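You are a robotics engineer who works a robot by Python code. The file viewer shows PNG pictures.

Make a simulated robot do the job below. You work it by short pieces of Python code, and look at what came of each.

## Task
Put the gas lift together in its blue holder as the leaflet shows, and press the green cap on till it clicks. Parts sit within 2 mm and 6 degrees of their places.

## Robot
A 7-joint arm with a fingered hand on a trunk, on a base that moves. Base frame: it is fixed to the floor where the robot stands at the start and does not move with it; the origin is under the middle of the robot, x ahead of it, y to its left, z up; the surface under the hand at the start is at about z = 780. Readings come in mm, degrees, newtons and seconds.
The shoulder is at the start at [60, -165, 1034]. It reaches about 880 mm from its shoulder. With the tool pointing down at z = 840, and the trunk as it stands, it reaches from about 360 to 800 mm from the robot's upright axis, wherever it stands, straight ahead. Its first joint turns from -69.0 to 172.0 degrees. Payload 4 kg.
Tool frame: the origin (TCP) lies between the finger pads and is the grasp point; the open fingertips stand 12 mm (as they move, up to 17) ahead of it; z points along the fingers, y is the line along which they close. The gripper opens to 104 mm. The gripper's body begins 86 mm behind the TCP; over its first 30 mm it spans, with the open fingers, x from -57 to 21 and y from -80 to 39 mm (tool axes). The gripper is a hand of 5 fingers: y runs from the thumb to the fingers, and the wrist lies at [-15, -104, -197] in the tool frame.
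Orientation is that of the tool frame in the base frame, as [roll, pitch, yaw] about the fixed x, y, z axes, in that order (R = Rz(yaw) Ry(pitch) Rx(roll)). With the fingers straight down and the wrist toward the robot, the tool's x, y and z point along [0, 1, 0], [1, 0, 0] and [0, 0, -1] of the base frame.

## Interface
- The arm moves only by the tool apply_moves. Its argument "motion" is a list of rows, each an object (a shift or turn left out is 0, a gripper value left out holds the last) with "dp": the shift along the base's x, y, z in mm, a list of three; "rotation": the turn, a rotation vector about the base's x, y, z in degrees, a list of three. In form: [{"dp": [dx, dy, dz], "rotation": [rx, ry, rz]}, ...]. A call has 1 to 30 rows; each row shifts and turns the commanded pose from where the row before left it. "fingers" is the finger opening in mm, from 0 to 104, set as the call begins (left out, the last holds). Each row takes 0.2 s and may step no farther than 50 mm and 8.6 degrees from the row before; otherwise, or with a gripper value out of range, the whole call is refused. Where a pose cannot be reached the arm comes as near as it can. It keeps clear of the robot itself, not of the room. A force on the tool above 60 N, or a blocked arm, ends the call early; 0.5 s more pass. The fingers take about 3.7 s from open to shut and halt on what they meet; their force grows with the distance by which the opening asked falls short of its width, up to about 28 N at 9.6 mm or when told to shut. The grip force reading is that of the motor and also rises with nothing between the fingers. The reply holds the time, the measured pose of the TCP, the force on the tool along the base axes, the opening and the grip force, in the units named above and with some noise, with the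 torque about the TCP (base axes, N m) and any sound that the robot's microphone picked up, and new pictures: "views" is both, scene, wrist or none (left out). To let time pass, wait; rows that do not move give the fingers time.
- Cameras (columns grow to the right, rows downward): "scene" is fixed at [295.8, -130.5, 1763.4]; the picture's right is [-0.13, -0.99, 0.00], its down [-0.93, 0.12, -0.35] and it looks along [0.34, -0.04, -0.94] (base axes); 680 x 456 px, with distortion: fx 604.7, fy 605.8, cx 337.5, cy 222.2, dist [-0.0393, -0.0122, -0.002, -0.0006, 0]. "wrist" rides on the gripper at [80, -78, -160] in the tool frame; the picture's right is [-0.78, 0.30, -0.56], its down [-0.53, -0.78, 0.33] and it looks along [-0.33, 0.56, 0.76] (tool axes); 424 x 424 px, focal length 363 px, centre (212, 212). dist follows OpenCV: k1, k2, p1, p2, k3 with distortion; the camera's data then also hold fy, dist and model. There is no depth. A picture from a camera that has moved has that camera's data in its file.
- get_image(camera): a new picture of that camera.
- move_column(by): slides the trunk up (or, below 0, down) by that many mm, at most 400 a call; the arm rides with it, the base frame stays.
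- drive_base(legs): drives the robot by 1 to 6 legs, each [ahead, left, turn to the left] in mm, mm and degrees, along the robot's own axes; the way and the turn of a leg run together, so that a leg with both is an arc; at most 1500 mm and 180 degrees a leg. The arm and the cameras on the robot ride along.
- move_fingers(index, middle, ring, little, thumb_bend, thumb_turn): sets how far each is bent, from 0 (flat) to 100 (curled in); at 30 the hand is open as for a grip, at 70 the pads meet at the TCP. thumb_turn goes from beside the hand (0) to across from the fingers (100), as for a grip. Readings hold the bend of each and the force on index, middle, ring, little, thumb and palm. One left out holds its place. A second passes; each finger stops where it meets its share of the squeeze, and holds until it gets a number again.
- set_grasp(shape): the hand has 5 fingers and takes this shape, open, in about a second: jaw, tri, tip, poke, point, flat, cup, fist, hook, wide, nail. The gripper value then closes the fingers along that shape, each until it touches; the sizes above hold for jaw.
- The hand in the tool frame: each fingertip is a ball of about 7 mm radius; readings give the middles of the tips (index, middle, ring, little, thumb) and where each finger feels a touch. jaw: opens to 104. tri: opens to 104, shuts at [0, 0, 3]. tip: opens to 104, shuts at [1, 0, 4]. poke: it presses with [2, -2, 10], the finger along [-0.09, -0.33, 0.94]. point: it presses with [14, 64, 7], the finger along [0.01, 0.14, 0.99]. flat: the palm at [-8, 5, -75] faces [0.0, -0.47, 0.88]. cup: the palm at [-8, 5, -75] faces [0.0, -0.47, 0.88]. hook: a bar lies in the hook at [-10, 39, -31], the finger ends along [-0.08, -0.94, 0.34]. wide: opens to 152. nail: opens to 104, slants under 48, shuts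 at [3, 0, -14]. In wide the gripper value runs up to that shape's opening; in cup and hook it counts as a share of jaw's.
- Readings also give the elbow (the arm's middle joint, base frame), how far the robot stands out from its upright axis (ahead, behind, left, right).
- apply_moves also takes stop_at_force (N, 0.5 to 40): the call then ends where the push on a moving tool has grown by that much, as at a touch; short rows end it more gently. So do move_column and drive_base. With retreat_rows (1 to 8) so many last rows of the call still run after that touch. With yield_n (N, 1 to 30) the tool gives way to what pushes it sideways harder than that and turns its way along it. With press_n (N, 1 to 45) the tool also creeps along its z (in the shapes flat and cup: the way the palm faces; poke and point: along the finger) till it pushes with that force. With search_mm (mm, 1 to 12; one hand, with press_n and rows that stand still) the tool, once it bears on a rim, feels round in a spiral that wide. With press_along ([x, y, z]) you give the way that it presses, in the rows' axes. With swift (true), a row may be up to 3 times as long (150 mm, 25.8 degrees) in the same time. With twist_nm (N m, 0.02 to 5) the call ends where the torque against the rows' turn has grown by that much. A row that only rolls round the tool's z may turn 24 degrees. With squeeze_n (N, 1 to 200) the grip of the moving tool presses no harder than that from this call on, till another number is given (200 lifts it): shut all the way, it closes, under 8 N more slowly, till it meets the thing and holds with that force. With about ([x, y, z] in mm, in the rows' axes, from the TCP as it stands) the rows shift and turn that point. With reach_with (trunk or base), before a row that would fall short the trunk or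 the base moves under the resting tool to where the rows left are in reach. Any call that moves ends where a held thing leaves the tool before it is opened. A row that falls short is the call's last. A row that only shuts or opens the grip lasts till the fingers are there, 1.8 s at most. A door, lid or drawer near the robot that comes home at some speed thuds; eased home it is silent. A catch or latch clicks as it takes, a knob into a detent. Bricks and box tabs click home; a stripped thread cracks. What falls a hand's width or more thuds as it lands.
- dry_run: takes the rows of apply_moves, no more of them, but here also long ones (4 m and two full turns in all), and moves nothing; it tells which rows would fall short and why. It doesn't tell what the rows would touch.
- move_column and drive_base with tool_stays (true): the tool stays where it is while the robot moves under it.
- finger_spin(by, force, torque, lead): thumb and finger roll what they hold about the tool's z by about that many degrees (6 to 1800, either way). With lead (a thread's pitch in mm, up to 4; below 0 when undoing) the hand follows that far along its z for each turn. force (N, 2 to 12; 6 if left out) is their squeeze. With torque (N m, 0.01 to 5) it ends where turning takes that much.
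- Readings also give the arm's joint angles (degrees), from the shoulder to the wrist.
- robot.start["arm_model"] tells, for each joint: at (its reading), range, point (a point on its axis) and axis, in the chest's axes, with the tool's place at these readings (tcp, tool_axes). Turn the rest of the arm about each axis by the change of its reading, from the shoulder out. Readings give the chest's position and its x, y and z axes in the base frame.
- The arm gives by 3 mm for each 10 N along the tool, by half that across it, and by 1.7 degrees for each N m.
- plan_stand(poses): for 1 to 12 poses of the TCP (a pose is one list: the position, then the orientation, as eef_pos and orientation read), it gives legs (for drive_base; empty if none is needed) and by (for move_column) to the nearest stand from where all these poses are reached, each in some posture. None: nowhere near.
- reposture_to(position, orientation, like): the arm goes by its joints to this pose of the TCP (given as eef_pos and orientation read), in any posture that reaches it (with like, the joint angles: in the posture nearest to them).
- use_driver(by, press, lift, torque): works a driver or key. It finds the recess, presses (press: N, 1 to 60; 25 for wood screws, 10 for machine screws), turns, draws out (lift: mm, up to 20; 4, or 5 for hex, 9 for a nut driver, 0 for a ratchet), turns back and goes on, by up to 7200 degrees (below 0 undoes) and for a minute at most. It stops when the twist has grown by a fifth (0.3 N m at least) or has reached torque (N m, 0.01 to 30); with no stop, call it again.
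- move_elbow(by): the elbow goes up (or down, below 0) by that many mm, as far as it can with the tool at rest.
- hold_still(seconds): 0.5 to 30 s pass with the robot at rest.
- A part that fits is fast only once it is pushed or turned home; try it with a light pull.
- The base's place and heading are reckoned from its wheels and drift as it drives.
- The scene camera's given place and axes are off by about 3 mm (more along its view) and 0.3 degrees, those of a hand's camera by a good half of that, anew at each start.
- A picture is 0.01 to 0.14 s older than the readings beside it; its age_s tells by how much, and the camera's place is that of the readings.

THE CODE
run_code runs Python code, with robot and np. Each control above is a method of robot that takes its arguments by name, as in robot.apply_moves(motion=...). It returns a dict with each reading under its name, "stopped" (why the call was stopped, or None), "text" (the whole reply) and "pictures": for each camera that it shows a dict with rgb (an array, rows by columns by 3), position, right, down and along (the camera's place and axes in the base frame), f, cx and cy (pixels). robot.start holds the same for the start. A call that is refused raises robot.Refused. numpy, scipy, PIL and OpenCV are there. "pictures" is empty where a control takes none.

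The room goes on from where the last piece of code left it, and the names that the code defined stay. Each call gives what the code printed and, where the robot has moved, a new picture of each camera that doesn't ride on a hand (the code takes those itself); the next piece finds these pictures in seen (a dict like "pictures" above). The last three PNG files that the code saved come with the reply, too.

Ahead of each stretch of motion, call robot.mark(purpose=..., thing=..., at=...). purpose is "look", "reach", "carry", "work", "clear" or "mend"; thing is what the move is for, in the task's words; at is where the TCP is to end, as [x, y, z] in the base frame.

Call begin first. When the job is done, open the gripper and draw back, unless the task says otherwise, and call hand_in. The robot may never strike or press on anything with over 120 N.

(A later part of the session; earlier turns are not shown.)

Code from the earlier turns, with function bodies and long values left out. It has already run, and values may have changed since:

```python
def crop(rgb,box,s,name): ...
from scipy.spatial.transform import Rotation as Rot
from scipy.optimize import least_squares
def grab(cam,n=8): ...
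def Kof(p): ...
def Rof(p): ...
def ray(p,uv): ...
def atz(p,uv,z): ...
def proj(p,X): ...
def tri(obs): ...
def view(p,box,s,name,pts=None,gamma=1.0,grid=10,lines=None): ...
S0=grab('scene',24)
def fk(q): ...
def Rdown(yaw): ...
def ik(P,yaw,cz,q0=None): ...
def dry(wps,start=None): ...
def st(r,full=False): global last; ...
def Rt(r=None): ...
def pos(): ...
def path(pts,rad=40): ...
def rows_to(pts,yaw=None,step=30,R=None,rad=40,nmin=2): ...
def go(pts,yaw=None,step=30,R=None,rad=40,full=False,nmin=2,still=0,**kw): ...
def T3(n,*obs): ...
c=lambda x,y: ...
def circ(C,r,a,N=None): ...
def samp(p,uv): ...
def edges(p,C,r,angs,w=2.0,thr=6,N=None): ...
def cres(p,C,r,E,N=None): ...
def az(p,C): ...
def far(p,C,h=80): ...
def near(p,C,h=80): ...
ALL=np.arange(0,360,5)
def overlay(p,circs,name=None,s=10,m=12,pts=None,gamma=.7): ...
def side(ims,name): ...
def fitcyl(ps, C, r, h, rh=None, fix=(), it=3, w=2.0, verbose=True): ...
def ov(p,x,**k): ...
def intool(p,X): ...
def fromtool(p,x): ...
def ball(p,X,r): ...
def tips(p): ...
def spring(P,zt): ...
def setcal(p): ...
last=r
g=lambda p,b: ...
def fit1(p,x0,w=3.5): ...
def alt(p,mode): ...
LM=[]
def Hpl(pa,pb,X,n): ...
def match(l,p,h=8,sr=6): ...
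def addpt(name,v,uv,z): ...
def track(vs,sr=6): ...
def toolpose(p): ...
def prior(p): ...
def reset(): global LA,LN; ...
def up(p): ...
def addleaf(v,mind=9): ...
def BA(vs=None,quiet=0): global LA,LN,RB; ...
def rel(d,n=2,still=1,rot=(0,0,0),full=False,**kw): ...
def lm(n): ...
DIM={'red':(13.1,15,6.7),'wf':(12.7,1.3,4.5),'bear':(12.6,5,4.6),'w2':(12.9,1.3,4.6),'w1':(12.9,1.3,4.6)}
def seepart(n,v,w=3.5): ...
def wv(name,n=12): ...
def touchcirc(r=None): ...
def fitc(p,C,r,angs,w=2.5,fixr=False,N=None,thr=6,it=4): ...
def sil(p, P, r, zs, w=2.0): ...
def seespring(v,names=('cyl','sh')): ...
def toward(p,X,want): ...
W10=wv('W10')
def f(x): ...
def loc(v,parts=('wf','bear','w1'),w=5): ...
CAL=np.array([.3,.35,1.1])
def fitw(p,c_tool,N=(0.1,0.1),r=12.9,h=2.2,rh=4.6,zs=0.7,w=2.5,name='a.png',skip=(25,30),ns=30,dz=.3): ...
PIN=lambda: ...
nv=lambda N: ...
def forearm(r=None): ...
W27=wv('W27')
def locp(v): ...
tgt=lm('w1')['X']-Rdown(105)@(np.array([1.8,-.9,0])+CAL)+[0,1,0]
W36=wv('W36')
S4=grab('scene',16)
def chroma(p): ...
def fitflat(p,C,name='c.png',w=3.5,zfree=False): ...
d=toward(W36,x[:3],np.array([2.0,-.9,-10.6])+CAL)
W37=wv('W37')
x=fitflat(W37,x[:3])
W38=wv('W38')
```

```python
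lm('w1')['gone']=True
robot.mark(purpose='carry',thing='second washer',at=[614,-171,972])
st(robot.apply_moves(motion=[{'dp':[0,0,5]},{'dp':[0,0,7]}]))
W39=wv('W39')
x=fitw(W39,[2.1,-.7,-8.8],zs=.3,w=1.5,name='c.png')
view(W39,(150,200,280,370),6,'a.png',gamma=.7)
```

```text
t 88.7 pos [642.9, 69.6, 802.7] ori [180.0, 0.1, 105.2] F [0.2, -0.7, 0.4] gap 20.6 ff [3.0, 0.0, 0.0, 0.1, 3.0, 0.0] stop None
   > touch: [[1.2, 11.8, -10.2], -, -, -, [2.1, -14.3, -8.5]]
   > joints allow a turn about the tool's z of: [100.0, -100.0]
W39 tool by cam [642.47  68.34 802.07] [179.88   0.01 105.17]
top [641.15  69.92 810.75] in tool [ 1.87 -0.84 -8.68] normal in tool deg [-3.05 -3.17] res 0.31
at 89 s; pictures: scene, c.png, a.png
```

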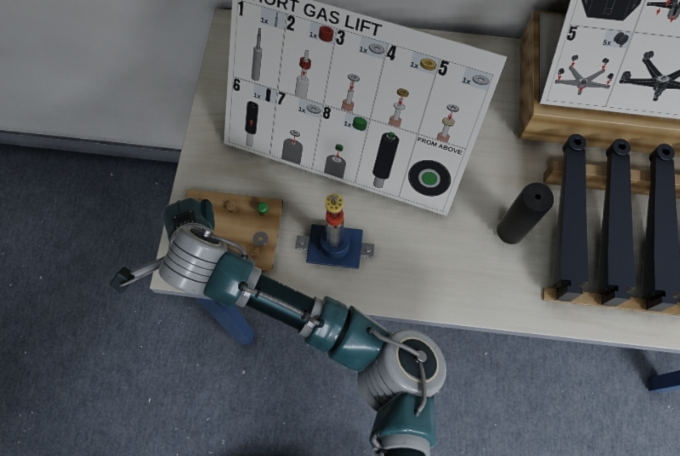

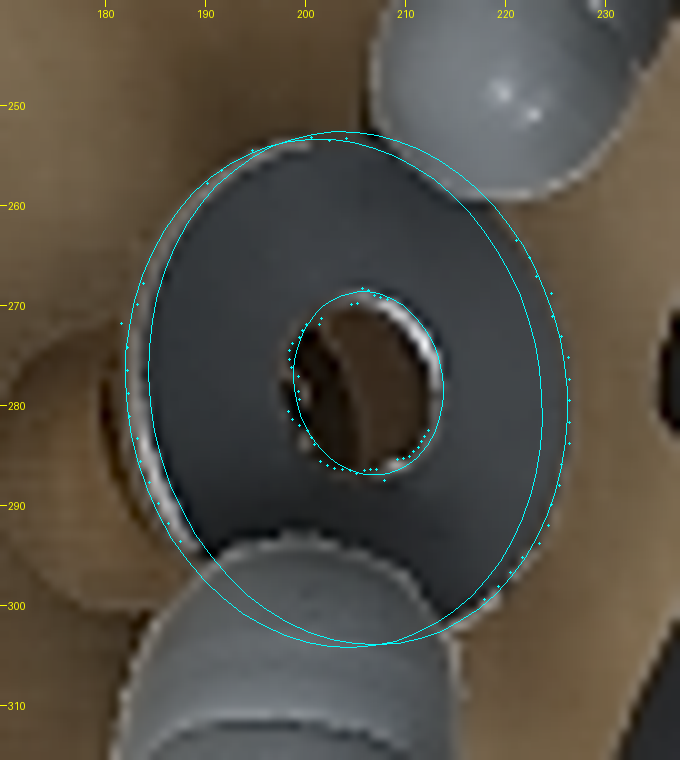

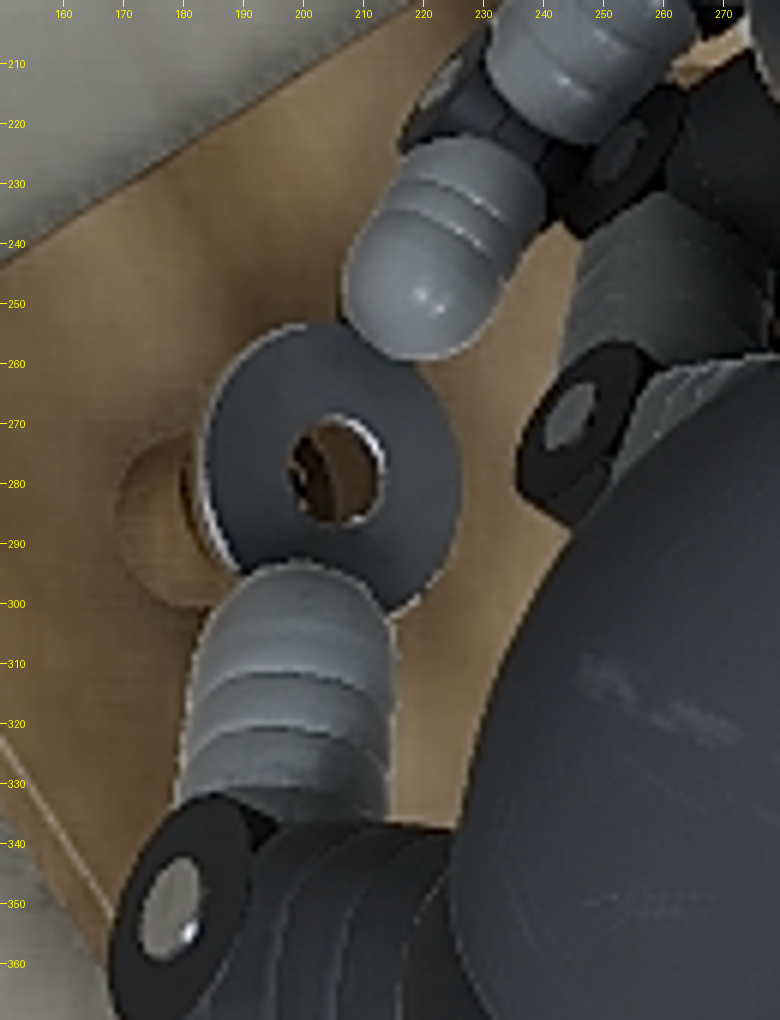

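```python
tgt=PIN()-Rdown(100)@np.array([1.9,-.7,-5.4])+[0,0,7]+[0,1.4,0]; print(tgt)
p0=pos()
go([p0+[0,0,70],[628,-30,1015],[tgt[0],tgt[1],1028],tgt],yaw=100,step=28,rad=35,still=2)
W40=wv('W40'); locp('W40')
x=fitw(W40,[1.8,-.7,-8.3],w=2,zs=.2); e=PIN()-(x[:3]-3*nv(x[3:])); print('pin-hole',e)
view(W40,(110,225,250,335),8,'b.png',gamma=.7,pts=np.vstack([proj(W40,circ(PIN(),2.5,ALL[::3]))]))
```

```text
[ 613.51 -170.68  995.2 ]
t 93.1 pos [613.3, -170.1, 994.7] ori [179.7, 0.0, 100.1] F [-0.5, 0.1, -0.7] gap 18.8 ff [6.2, 0.0, 0.0, 0.0, 3.0, 0.0] stop None
   > mean force: [0.08, -0.32, 0.19]
   > touch: [[1.5, 13.0, -8.9], -, -, -, [3.4, -13.9, -8.0]]
   > joints allow a turn about the tool's z of: [130.0, -100.0]
W40 tool by cam [ 612.81 -172.11  996.12] [179.73   0.19  99.98]
{'W40': 67} W40 [ 0.82 -0.14 -0.61 -0.   -0.04  0.1 ] tool-eef [ 0.28 -2.06  0.74] mount [-0.07  0.05  0.07] res px 0.021 0.12 pin [ 612.49 -170.38  993.64]
top [ 612.89 -170.32 1003.71] in tool [ 1.91 -0.32 -8.27] normal in tool deg [5.39 3.47] res 0.22
pin-hole [-0.29  0.25 -7.09]
at 93 s; pictures: scene, a.png, b.png
```

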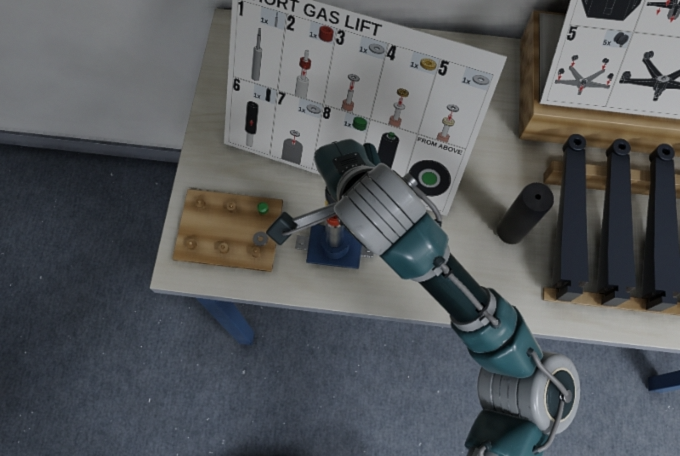

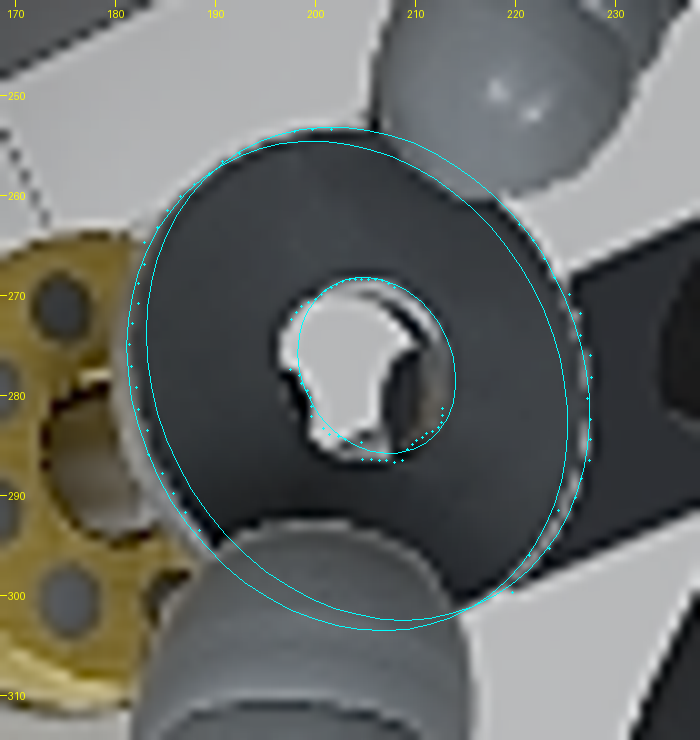

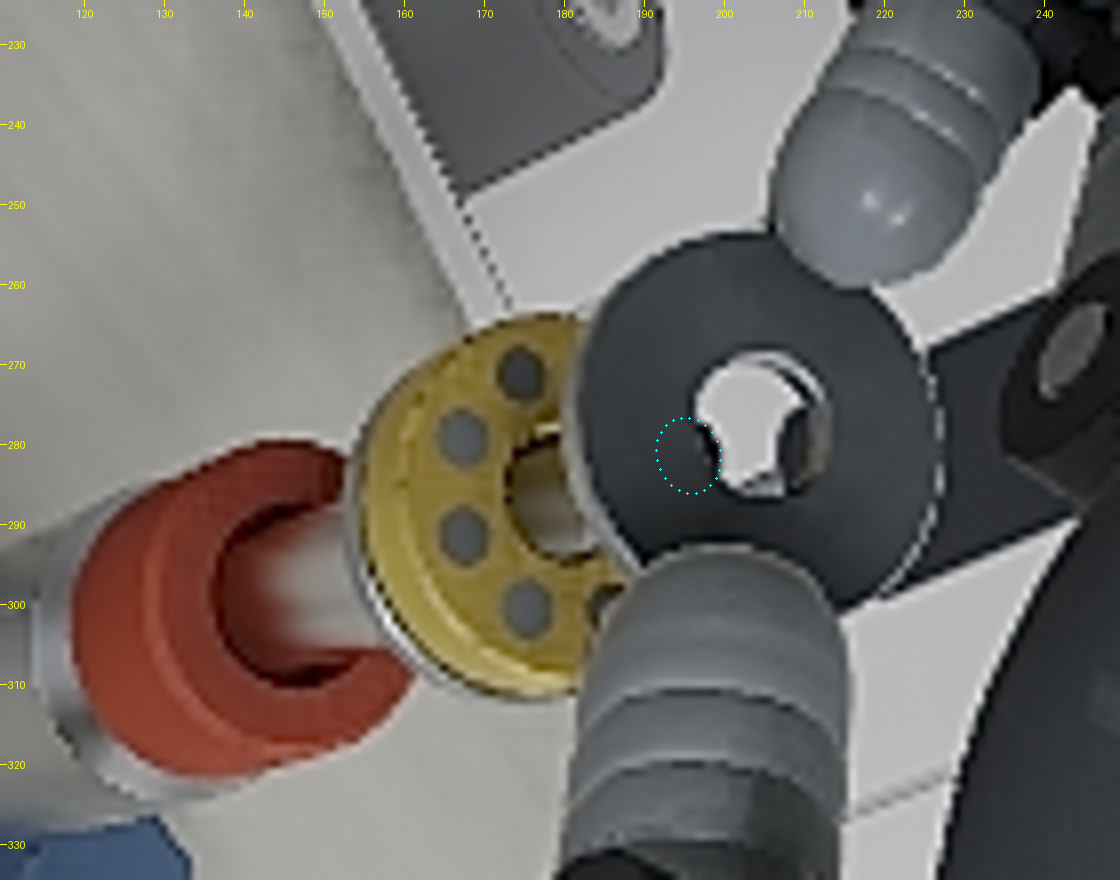

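```python
st(robot.apply_moves(motion=[{'dp':[-.1,-.2,-3]},{'dp':[0,0,-3]}]+[{'dp':[0,0,-2]}]*3+[{'dp':[0,0,-3]}]*3+[{'dp':[0,0,-1.2]}]*2,stop_at_force=2))
W41=wv('W41'); locp('W41')
view(W41,(130,225,270,335),8,'b.png',gamma=.7)
```

```text
t 95.9 pos [612.5, -171.4, 974.4] ori [179.7, 0.0, 100.1] F [0.4, 0.0, 0.4] gap 18.9 ff [6.7, 0.1, 0.2, 0.1, 3.5, 0.0] stop stopped in row 10: the force on the tool changed by as much as was asked; the commanded pose now lies on the row's line, as far along as the tool got
   > touch: [[0.7, 11.3, -9.5], -, -, -, [2.8, -13.9, -7.9]]
   > joints allow a turn about the tool's z of: [140.0, -110.0]
   > stopped in row 10: the force on the tool changed by as much as was asked; the commanded pose now lies on the row's line, as far along as the tool got
W41 tool by cam [ 613.41 -173.06  972.26] [179.74   0.07  99.94]
{'W41': 59} W41 [0.01 0.64 1.14 0.01 0.06 0.02] tool-eef [ 1.   -1.11 -0.92] mount [-0.07  0.04  0.08] res px 0.021 0.12 pin [ 612.46 -170.38  993.55]
at 96 s; pictures: scene, b.png
```

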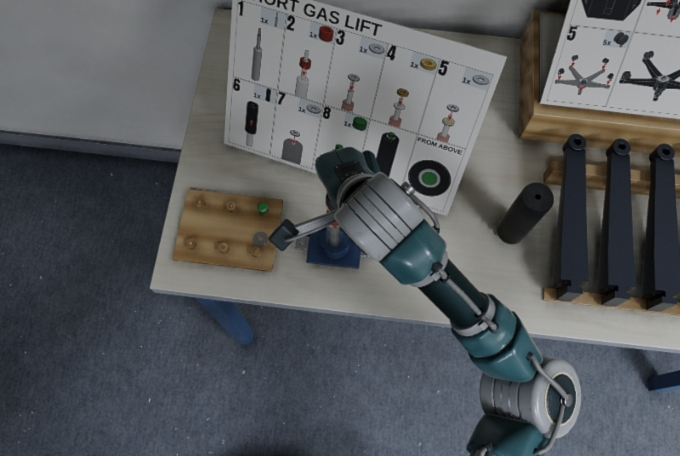

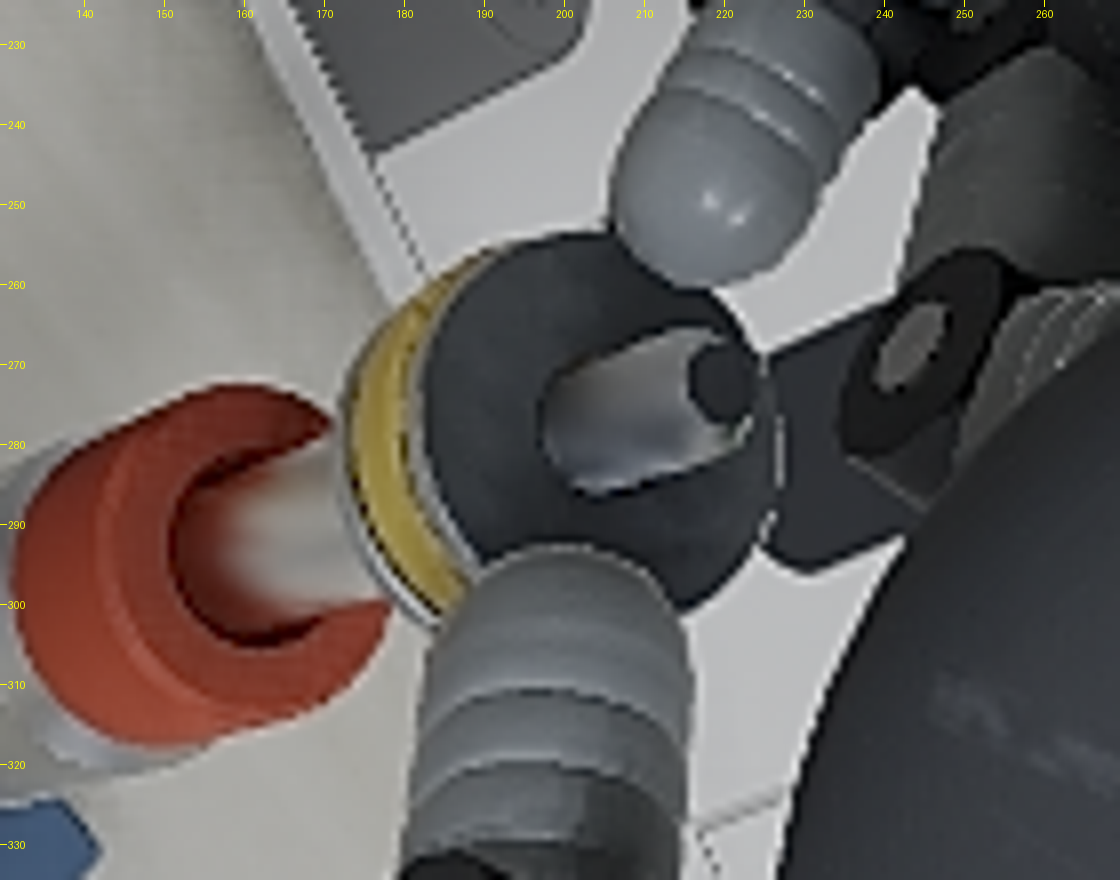

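```python
cor=[((333.9,198.0),PIN()),((229,201.7),lm('red')['X']),((255,250.3),lm('w2')['X']),((190.2,242.7),lm('w1')['X']),((204.6,222),lm('bear')['X']),((231.5,231.8),lm('wf')['X']),((334.1,204.0),lm('sh')['X'])]
SC={k:S0[k] for k in ['f','fy','cx','cy','dist']}
def scpose(x):
    q=dict(SC); q['position']=S0['position']+x[:3]; q['right'],q['down'],q['along']=(Rof(S0)@Rot.from_rotvec(np.radians(x[3:])).as_matrix()).T; return q
s=least_squares(lambda x:np.r_[((proj(scpose(x),[b for a,b in cor])-[a for a,b in cor])/.3).ravel(),x[:3]/4,x[3:]/.3],np.zeros(6)+1e-3,diff_step=None); print(s.x,s.fun[:14]*.3); SX=s.x
def scene(n=12):
    q=scpose(SX); q['fl']=grab('scene',n)['fl']; return q
Sc=scpose(SX); Sc['fl']=S4['fl']
tube=fitcyl([Sc],atz(Sc,(537.4,196.3),930),22.5,150,4.5,fix=(2,),w=2.5)
k_=(Sc['position'][2]-780)/(Sc['position'][2]-(tube[2]-tube[4])); tube=np.r_[Sc['position']+(tube[:3]-Sc['position'])*k_,tube[3:]*k_]; print(tube)
ov(Sc,tube,name='c.png',s=8)
print('flat washer',atz(Sc,(260,238.3),789.3),'cap',[atz(Sc,(261.8,207),z) for z in (807,811)])
robot.mark(purpose='clear',thing='second washer',at=[613,-171,1015])
st(robot.apply_moves(motion=[{'dp':[0,0,0]}],fingers=38))
rel([0,0,46],n=4,still=0)
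W42=wv('W42'); view(W42,(70,225,250,345),6,'b.png',gamma=.7)
print(dry([(600,-440,1015,100),(603,-475,910,100),(603,-475,1100,100),(612,-170,1145,100),(612,-170,960,100)],start=[*pos(),100]))
```

```text
[ 0.55 -4.1   0.95 -0.12  0.01  0.04] [ 0.15 -0.39 -0.07  0.24 -0.18 -0.17  0.07 -0.17  0.02  0.11 -0.04  0.02  0.04  0.36]
top [ 601.48 -476.39  930.  ] r 23.58 h 155.43 hole r 4.34 res 0.1
[ 599.81 -474.52  934.58   23.45  154.58    4.32]
flat washer [638.18 -45.53 789.3 ] cap [array([687.53, -54.91, 807.  ]), array([685.89, -55.25, 811.  ])]
t 97.3 pos [612.5, -171.4, 974.4] ori [179.7, 0.0, 100.1] F [0.6, 0.6, -0.3] gap 36.4 ff [0.1, 0.0, 0.0, 0.0, 0.0, 0.0] stop None
   > mean force: [-0.34, 0.27, 0.14]
   > joints allow a turn about the tool's z of: [140.0, -110.0]
t 98.5 pos [614.1, -171.4, 1019.0] ori [179.7, 0.0, 100.1] F [-0.3, 0.3, -0.8] gap 36.4 ff [0.0, 0.0, 0.0, 0.1, 0.0, 0.0] stop None
   > joints allow a turn about the tool's z of: [130.0, -100.0]
W42 tool by cam [ 613.64 -172.47 1020.07] [179.77   0.18 100.01]
every row is in reach
fingertips at the last pose, as now bent (base frame): [[636.0, -163.0, 974.0], [609.0, -180.0, 1009.0], [608.0, -195.0, 1017.0], [609.0, -208.0, 1023.0], [584.0, -174.0, 976.0]]
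at 98 s; pictures: scene, c.png, b.png
```

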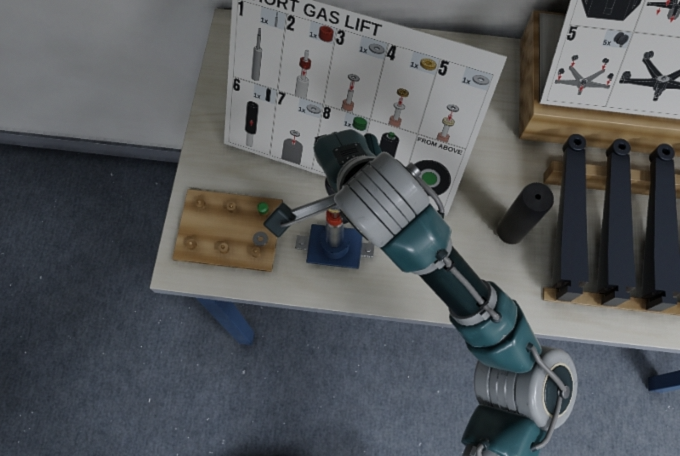

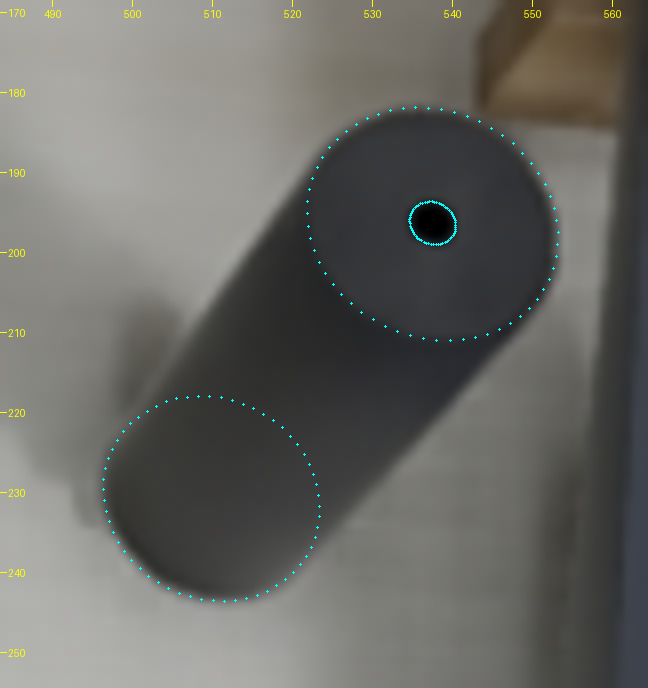

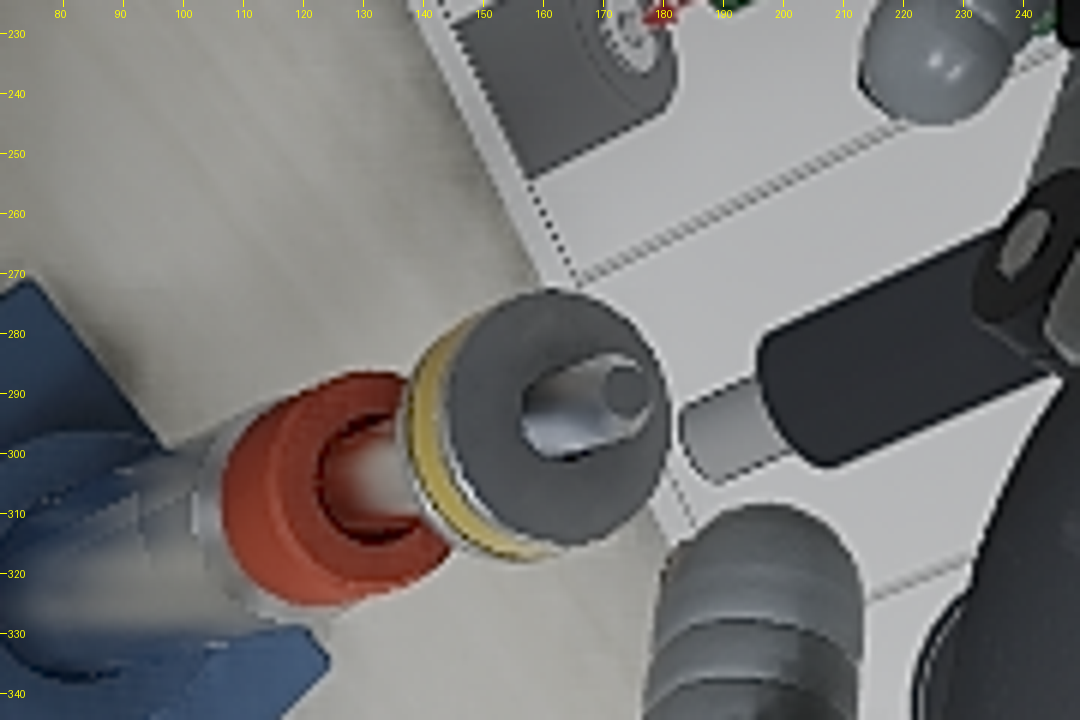

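```python
locp('W42')
robot.mark(purpose='reach',thing='black tube',at=[600,-474,918])
st(robot.set_grasp(shape='tri'))
go([[603,-430,1012],[600,-473,962]],yaw=100,step=35,rad=50,fingers=70,still=1)
W43=wv('W43'); track(['W43']); 
if sum('W43' in l['obs'] for l in LM)>=3: BA(quiet=1)
x=fitcyl([W43],tube[:3],tube[3],tube[4],tube[5],fix=(2,4),w=6,it=1); x=fitcyl([W43],x[:3],x[3],x[4],4.6,fix=(2,),w=3)
view(W43,(0,0,424,424),2.4,'a.png',gamma=.6,grid=20,pts=np.vstack([proj(W43,circ(tube[:3],tube[3],ALL)),proj(W43,circ(tube[:3]-[0,0,tube[4]],tube[3],ALL))]))
ov(W43,x,name='b.png',s=7,gamma=.5)
```

```text
{'W42': 71} W42 [ 0.29  0.1  -0.62 -0.   -0.01  0.14] tool-eef [-0.19 -0.88  0.39] mount [-0.07  0.05  0.08] res px 0.02 0.12 pin [ 612.47 -170.42  993.6 ]
t 99.4 pos [613.1, -170.6, 1019.1] ori [179.7, 0.0, 100.1] F [-0.1, -0.8, -0.3] gap 95.9 ff [0.1, 0.1, 0.1, 0.1, 0.0, 0.0] stop None
t 102.5 pos [601.1, -473.9, 961.7] ori [179.8, -0.1, 100.1] F [0.0, -0.1, 0.6] gap 70.9 ff [0.1, 0.0, 0.1, 0.0, 0.0, 0.0] stop None
   > joints allow a turn about the tool's z of: [140.0, -50.0]
W43 tool by cam [ 600.57 -474.55  961.44] [179.68  -0.07 100.  ]
{'W43': 8}
W43 [ 0.01 -0.49 -0.5  -0.05 -0.01  0.02] tool-eef [-0.63 -1.29 -0.77]
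mount [-0.07  0.08  0.06] res px 0.02 0.12
{'p1': [657.7, -134.9, 780.3], 'p2': [590.1, -118.3, 778.9], 'p3': [568.9, -204.9, 780.7], 't1': [639.8, -108.3, 779.0], 't2': [615.6, -103.5, 782.3], 't3': [584.9, -229.5, 782.8], 'bc2': [708.8, -89.6, 782.0], 'red': [700.5, -1.2, 815.3], 'wf': [656.1, 1.8, 789.2], 'bear': [678.4, 45.9, 792.3], 'w2': [614.6, -36.4, 800.8], 'cyl': [612.3, -170.2, 913.7], 'sh': [612.4, -170.4, 968.8], 'w1': [641.6, 70.3, 800.8]}
top [ 600.01 -474.04  934.58] r 23.08 h 154.58 hole r 4.55 res 0.15
top [ 600.01 -474.04  934.58] r 23.05 h 154.61 hole r 4.55 res 0.11
at 102 s; pictures: scene, a.png, b.png
```

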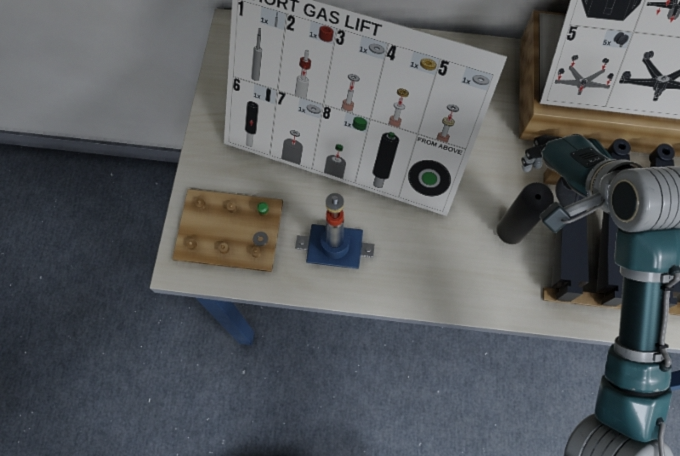

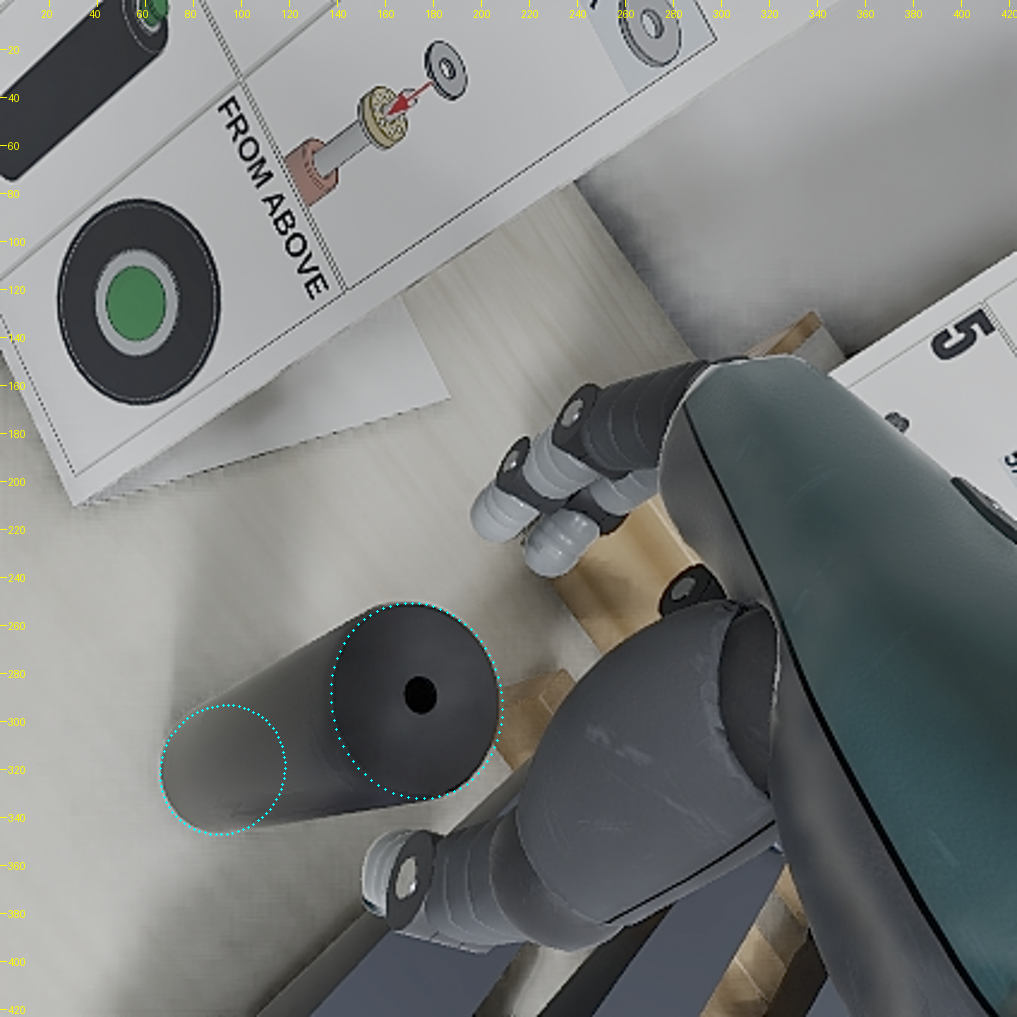

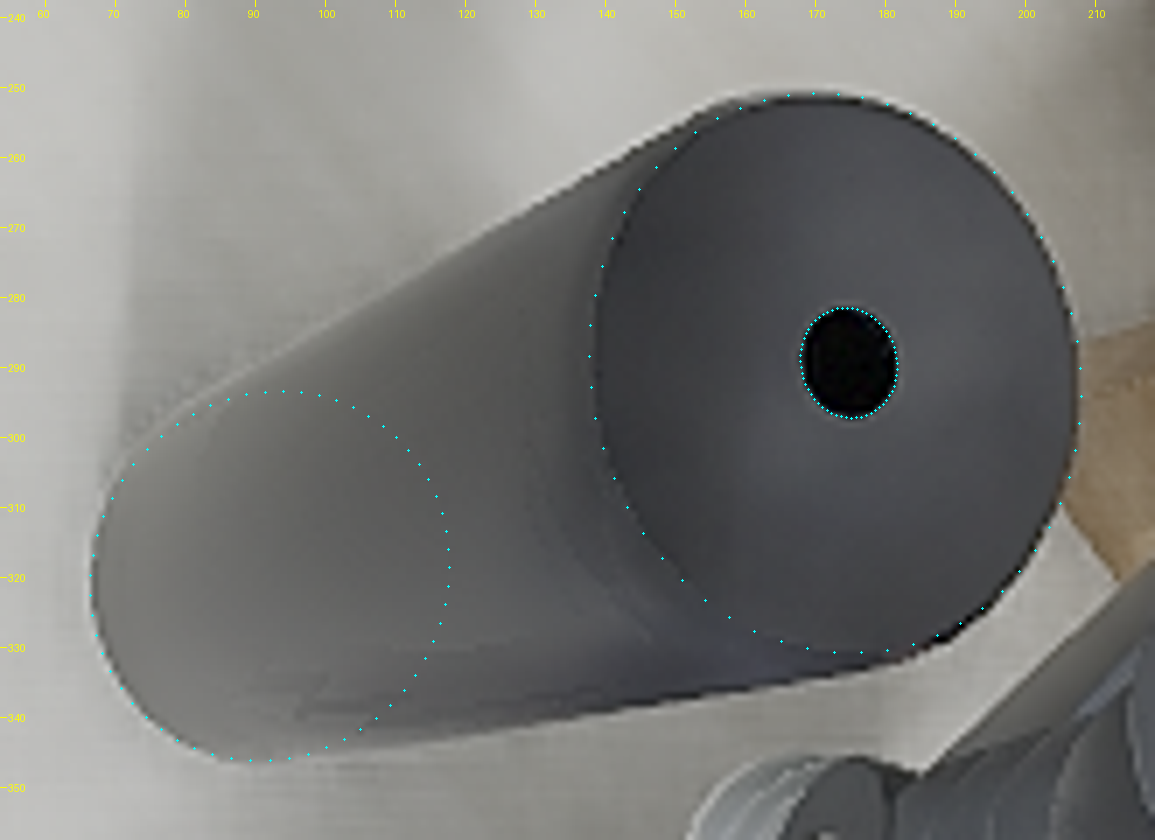

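```python
TT=T3('tube top',(W43,proj(W43,x[:3])[0]),(Sc,proj(Sc,tube[:3])[0]))
for dz in [1,4,7,10,14,18,22,26,30,40,60,90,120,140,148]:
    s1=sil(W43,x[:2],24.3,x[2]-dz+np.arange(-1,1.1,.5),2.5); print(dz,np.round(s1[:2],2))
a=fitc(W43,x[:3]-[0,0,151],25,near(W43,x[:3],85),w=2.5); print(a[0],a[1],a[3])
TUBE=x.copy(); print(intool(W43,TUBE[:3])-CAL,last['fingertips'])
```

```text
tube top [ 598.46 -472.98  938.04] [ 0.22 -0.01 -0.06  0.06]
1 [ 0.02 23.98]
4 [ 0.02 24.38]
7 [-0.03 24.72]
10 [-0.   24.85]
14 [-0.13 24.92]
18 [-0.1 25. ]
22 [-0. 25.]
26 [-0.05 25.05]
30 [-0. 25.]
40 [-0.  24.9]
60 [ 0.2  24.95]
90 [-0.03 24.78]
120 [ 0.07 24.58]
140 [-0.73 25.12]
148 [ 0.25 24.45]
[ 600.13 -473.73  783.58] 23.795186087177782 0.1071951307512918
[ 0.89 -0.74 25.26] [[7.5, 41.9, 4.0], [-8.7, 42.3, 3.9], [-25.2, -6.8, -55.0], [-36.2, -7.6, -62.4], [-0.9, -43.1, 2.0]]
at 102 s; pictures: none, as the robot has not moved
```

```python
d=toward(W43,TUBE[:3]+[-.6,.4,1.3],np.array([-.3,-.3,-19])+CAL); print(d)
rv=np.degrees(Rot.from_matrix(Rdown(100)@Rt().T).as_rotvec())
rel(d,n=4,still=1,rot=rv,stop_at_force=3)
W44=wv('W44'); addleaf('W43'); locp('W44')
x=fitcyl([W44],TUBE[:3],23.05,154.6,4.55,fix=(2,),w=3); print(intool(W44,x[:3])-CAL)
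ov(W44,x,name='b.png',s=6,gamma=.5)
if last['stopped'] is None and np.linalg.norm((intool(W44,x[:3])-CAL)[:2])<2.5:
    st(robot.apply_moves(motion=[{'dp':[0,0,0]}],fingers=0,squeeze_n=14),True); print(touchcirc())
    W45=wv('W45'); ov(W45,x,name='a.png',s=6,gamma=.5)
```

```text
[ -1.02   1.57 -42.96]
t 104.6 pos [599.5, -471.1, 920.5] ori [-179.6, 0.1, 100.0] F [-0.1, 0.2, 0.4] gap 70.9 ff [0.0, 0.0, 0.0, 0.0, 0.0, 0.1] stop None
   > joints allow a turn about the tool's z of: [150.0, -50.0]
W44 tool by cam [ 600.12 -472.92  919.78] [-179.56    0.26  100.07]
{'W44': 16} W44 [-0.33 -0.09 -0.45 -0.03 -0.04  0.01] tool-eef [ 0.24 -1.88 -1.2 ] mount [-0.05  0.09  0.02] res px 0.02 0.12 pin [ 612.55 -170.34  993.95]
top [ 600.3  -473.85  934.58] r 23.11 h 153.01 hole r 4.53 res 0.14
[ -1.33  -0.07 -16.38]
time: 106.8
eef_pos: [599.5, -471.8, 919.2]
orientation: [-179.7, 0.1, 100.0]
force: [0.5, 1.1, -0.2]
mean force: [0.25, 0.27, 0.14]
moment: [0.01, -0.03, -0.01]
finger_gap: 40.2
finger_force: 14.2
shape: tri
bend: [55.0, 53.0, 98.0, 99.0, 55.0, 100.0]
finger forces: [7.3, 5.9, 0.0, 0.0, 12.8, 0.0]
fingertips: [[8.7, 27.2, 4.6], [-9.4, 29.6, 4.0], [-24.3, -8.6, -59.5], [-35.6, -7.8, -66.2], [-0.2, -28.5, 2.9]]
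touch: [[6.9, 22.4, 4.1], [-8.0, 24.3, 3.6], -, -, [-1.4, -25.0, 3.3]]
joint angles: [63.8, 63.7, -32.5, 72.1, 74.2, -81.3, -12.0]
elbow: [211.7, -464.9, 982.0]
joints allow a turn about the tool's z of: [150.0, -50.0]
trunk travel left (down, up): [-531.0, 379.0]
robot x, y, heading: [2.2, -0.6, 0.1]
stands out: [666.0, 240.0, 240.0, 553.0]
chest position: [3.0, -3.6, 1035.6]
chest axes: [[1.0, 0.0001, -0.0025], [0.0, 1.0, 0.0041], [0.0025, -0.0041, 1.0]]
(array([-3.55, -0.2 ]), np.float64(24.896841500195066), array([4.1, 3.6, 3.3]))
W45 tool by cam [ 600.61 -472.44  917.68] [-179.69    0.34   99.97]
at 107 s; pictures: scene, b.png, a.png
```

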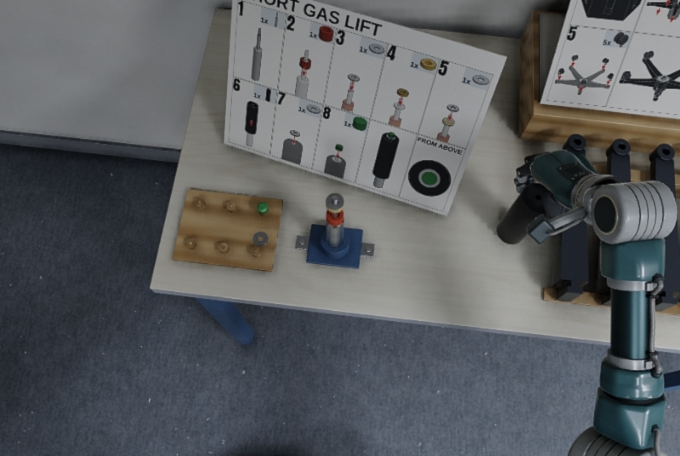

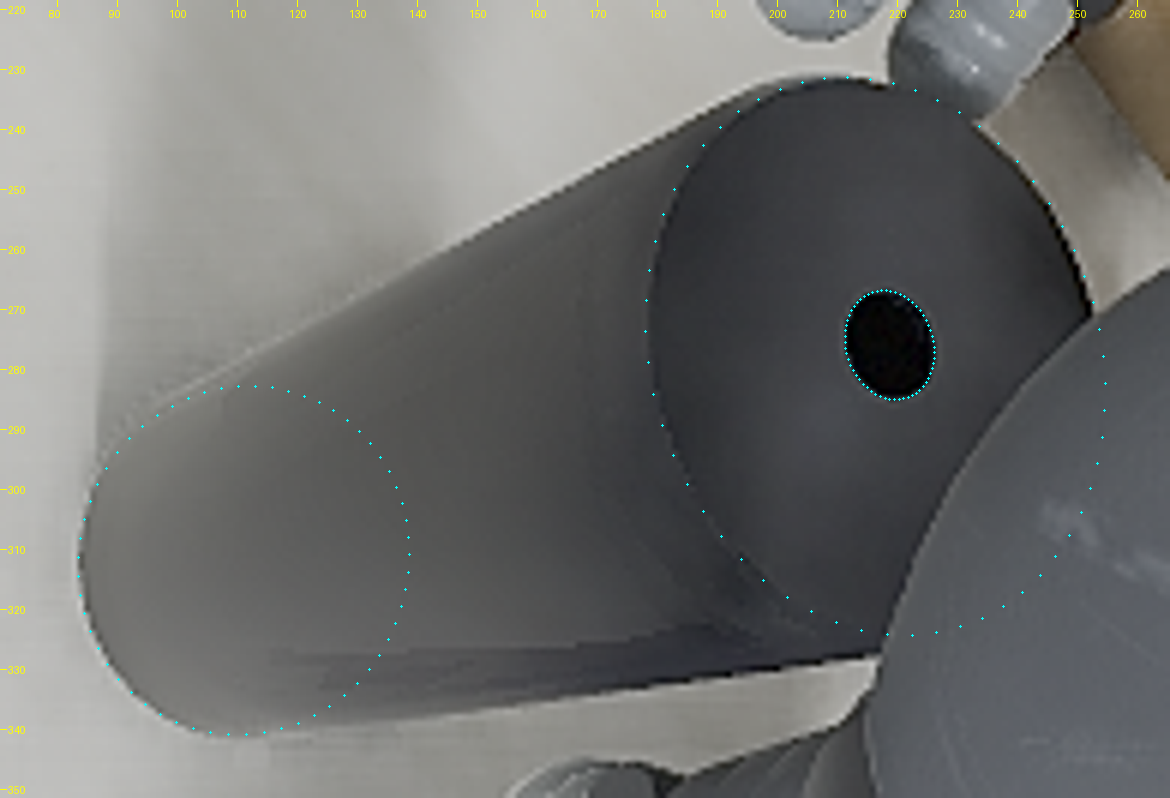

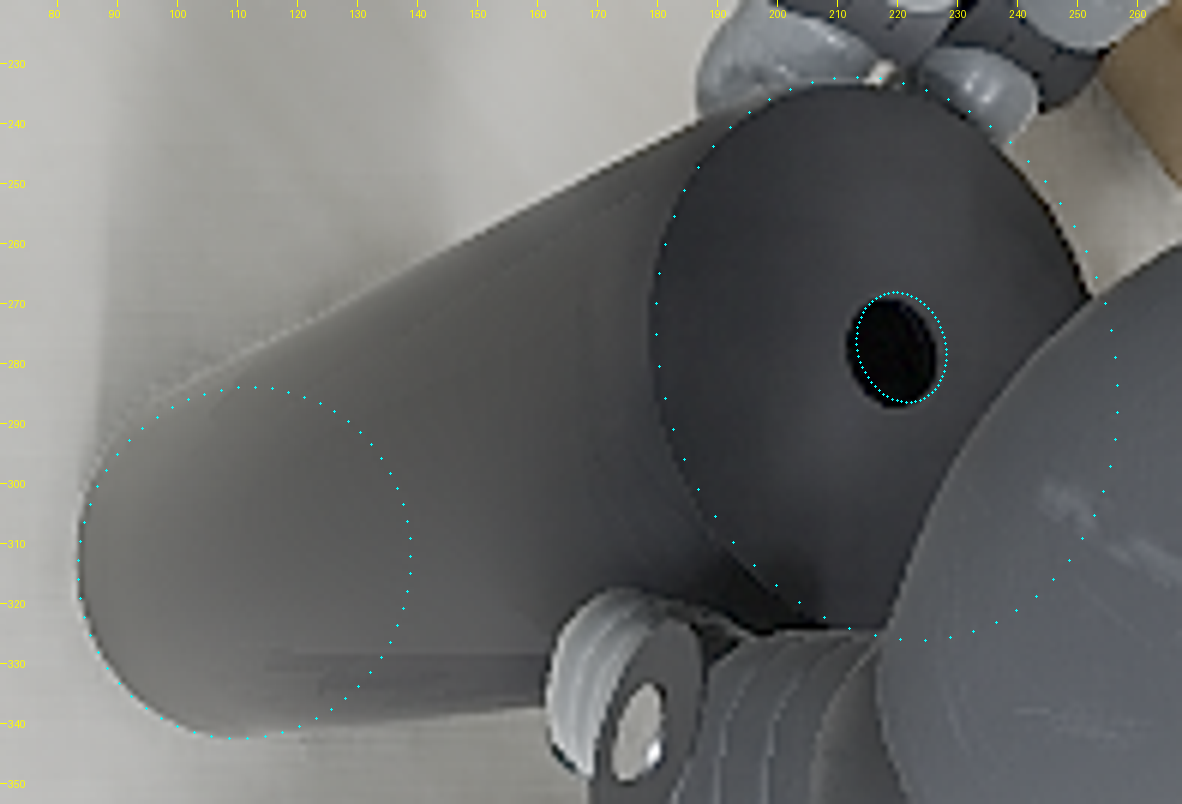

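```python
locp('W45')
def fittube(p,c_tool,b_tool,L=None,name='a.png',w=3):
    C=fromtool(p,c_tool); B=fromtool(p,b_tool)
    a=fitc(p,C,4.55,ALL,w=w); C=a[0]
    if L: B[2]=C[2]-L
    b=fitc(p,B,23.8,near(p,B,85),w=w,fixr=True,it=5)
    print('top',C,intool(p,C),a[1].round(2),'bottom',b[0],intool(p,b[0]),'res',b[3].round(2),len(b[2]),'lean',(b[0]-C)[:2])
    overlay(p,[(C,4.55),(C,23.1),(b[0],23.8)],name,s=6,pts=np.vstack([a[2],b[2]]),gamma=.55,m=25); return C,b[0]
for W in (W43,W44,W45):
    C,B=fittube(W,intool(W,[600,-473.8,935]),intool(W,[600,-473.8,784.3]),150.7,name=None)
cT,bT=intool(W45,C),intool(W45,B)
robot.mark(purpose='carry',thing='black tube',at=[612,-169,968])
rel([0,0,30],n=3,still=2)
W46=wv('W46'); locp('W46'); C,B=fittube(W46,cT,bT,150.7,w=4)
```

```text
{'W45': 16} W45 [-0.5  -0.39  0.77 -0.01 -0.05 -0.01] tool-eef [ 0.58 -0.84 -0.84] mount [-0.02  0.08  0.01] res px 0.02 0.12 pin [ 612.63 -170.26  993.95]
top [ 600.46 -473.8   935.  ] [ 1.3  -0.49 26.03] 4.54 bottom [ 600.74 -473.59  784.3 ] [  1.49  -1.09 176.73] res 0.11 33 lean [0.28 0.21]
top [ 600.24 -473.43  935.  ] [ -0.73   0.01 -15.87] 4.51 bottom [ 600.73 -473.45  784.3 ] [ -0.15   1.62 134.82] res 0.19 34 lean [ 0.49 -0.02]
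top [ 598.9  -473.63  935.  ] [ -0.86  -1.43 -16.62] 4.52 bottom [ 600.23 -473.26  784.3 ] [  0.06   0.81 134.06] res 0.2 34 lean [1.33 0.37]
t 108.0 pos [598.8, -472.4, 950.2] ori [-179.6, 0.0, 100.0] F [0.0, 0.8, -3.5] gap 39.4 ff [6.9, 5.5, 0.0, 0.0, 12.4, 0.1] stop None
   > mean force: [-0.18, -0.27, -3.37]
   > touch: [[6.4, 21.4, 3.6], [-7.8, 24.6, 4.3], -, -, [0.0, -24.2, 2.9]]
   > joints allow a turn about the tool's z of: [150.0, -50.0]
W46 tool by cam [ 598.17 -473.14  948.99] [-179.65    0.25  100.07]
{'W46': 21} W46 [ 0.86 -0.15 -0.42  0.    0.05  0.01] tool-eef [ 0.26 -1.04 -1.55] mount [-0.04  0.09  0.03] res px 0.02 0.12 pin [ 612.55 -170.28  993.96]
top [ 597.54 -474.45  965.29] [ -0.81  -1.76 -16.62] 4.5 bottom [ 598.46 -473.14  814.59] [  1.06   0.21 134.06] res 0.19 34 lean [0.91 1.31]
at 108 s; pictures: scene, a.png
```

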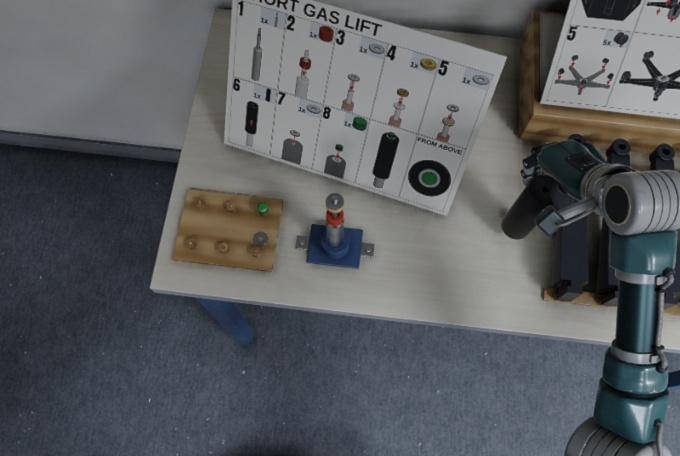

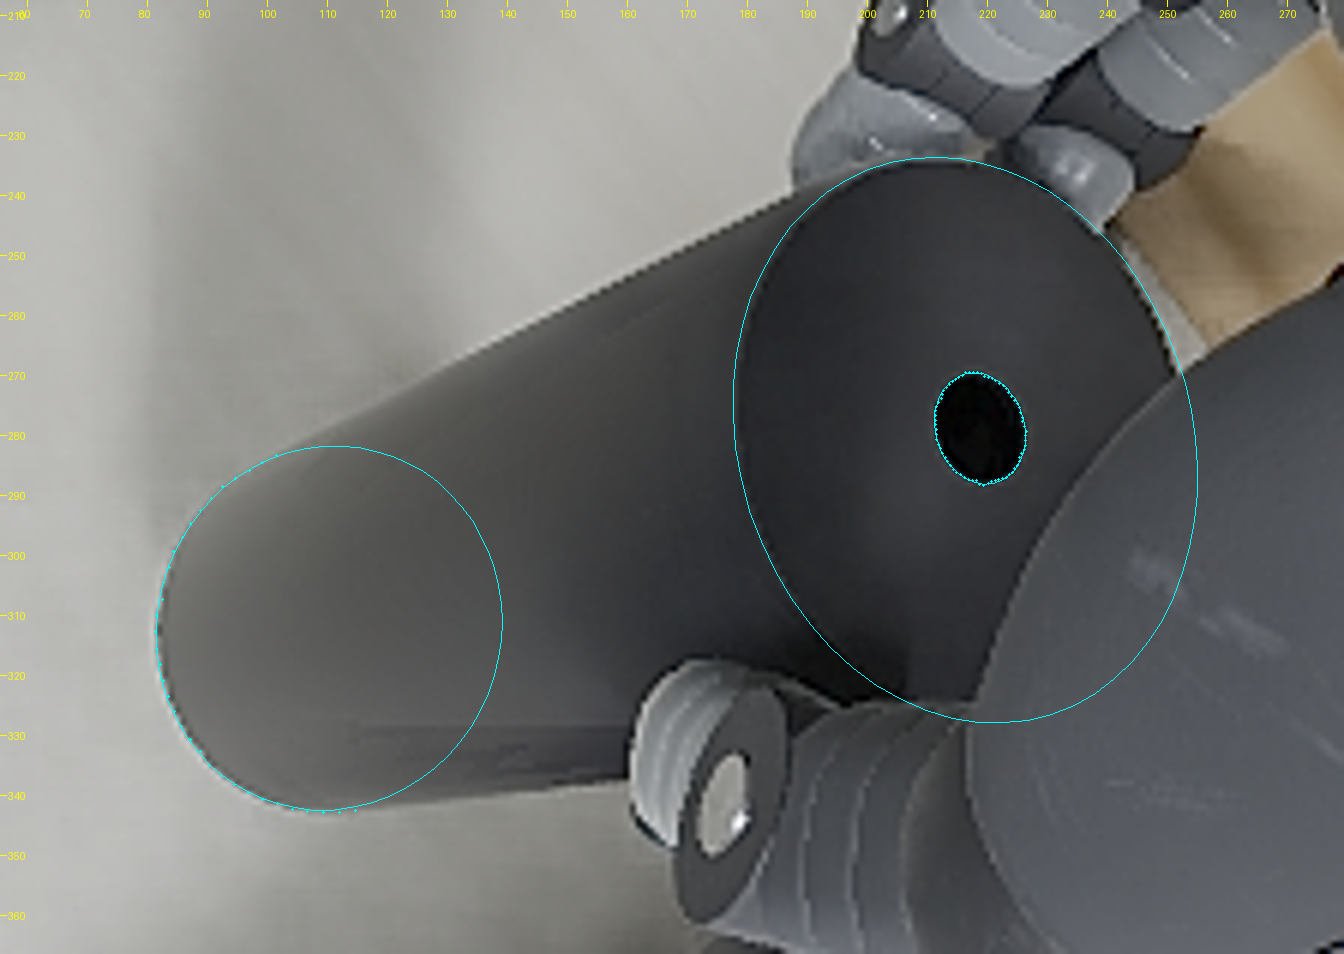

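```python
def upright(C,B):
    a=(B-C)-[.35,.1,0]; a/=np.linalg.norm(a); return np.cross(a,[0,0,-1])
Rg=Rot.from_rotvec(upright(C,B)).as_matrix()
t,R=toolpose(W46); cT,bT=intool(W46,C),intool(W46,B)
tgt=np.r_[PIN()[:2],989+155]-Rg@(C-t)+[0,1.3,0]; print(tgt,np.degrees(upright(C,B)))
p0=pos()
go([[602,-450,1060],[608,-290,1150],[tgt[0],tgt[1],1150],tgt],R=Rg@Rt(),step=24,rad=60,still=2,full=True)
W47=wv('W47'); locp('W47'); C,B=fittube(W47,cT,bT,150.7,w=4)
view(W47,(0,0,424,424),2.4,'b.png',gamma=.6,grid=20,pts=[l['obs']['W47'] for l in LM if 'W47' in l['obs']])
```

```text
[ 614.01 -168.11 1127.35] [-0.46  0.21  0.  ]
time: 113.4
eef_pos: [616.5, -168.0, 1127.2]
orientation: [-179.4, 0.6, 100.1]
force: [0.2, 0.3, -4.7]
mean force: [-0.21, 0.28, -3.59]
moment: [-0.04, 0.03, -0.02]
finger_gap: 40.2
finger_force: 13.9
shape: tri
bend: [55.0, 53.0, 100.0, 100.0, 55.0, 100.0]
finger forces: [6.6, 5.7, 0.1, 0.1, 12.4, 0.0]
fingertips: [[7.6, 27.3, 4.2], [-9.4, 29.6, 4.0], [-24.9, -4.3, -65.5], [-36.7, -6.5, -71.4], [0.0, -29.4, 2.8]]
touch: [[7.5, 21.7, 4.1], [-8.8, 23.9, 4.6], -, -, [-0.6, -24.1, 3.1]]
joint angles: [99.5, 34.1, -49.9, 78.1, 67.0, -104.4, 24.6]
elbow: [344.7, -341.0, 1095.5]
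joints allow a turn about the tool's z of: [110.0, -80.0]
trunk travel left (down, up): [-531.0, 379.0]
robot x, y, heading: [2.2, -0.6, 0.1]
stands out: [681.0, 240.0, 240.0, 427.0]
chest position: [4.4, -2.0, 1036.1]
chest axes: [[1.0, 0.0, -0.0035], [0.0, 1.0, 0.0026], [0.0035, -0.0026, 1.0]]
W47 tool by cam [ 615.84 -168.4  1125.63] [-179.37    0.61  100.05]
{'W47': 65} W47 [-0.39 -1.16  0.74 -0.06  0.07  0.  ] tool-eef [-1.15 -1.9  -0.74] mount [-0.06  0.1   0.02] res px 0.021 0.13 pin [ 612.5  -170.23  994.  ]
top [ 614.22 -171.19 1143.11] [ -1.28  -1.53 -16.62] 4.49 bottom [ 613.37 -170.86  992.41] [  1.02  -0.59 134.06] res 0.3 31 lean [-0.85  0.33]
at 113 s; pictures: scene, a.png, b.png
```

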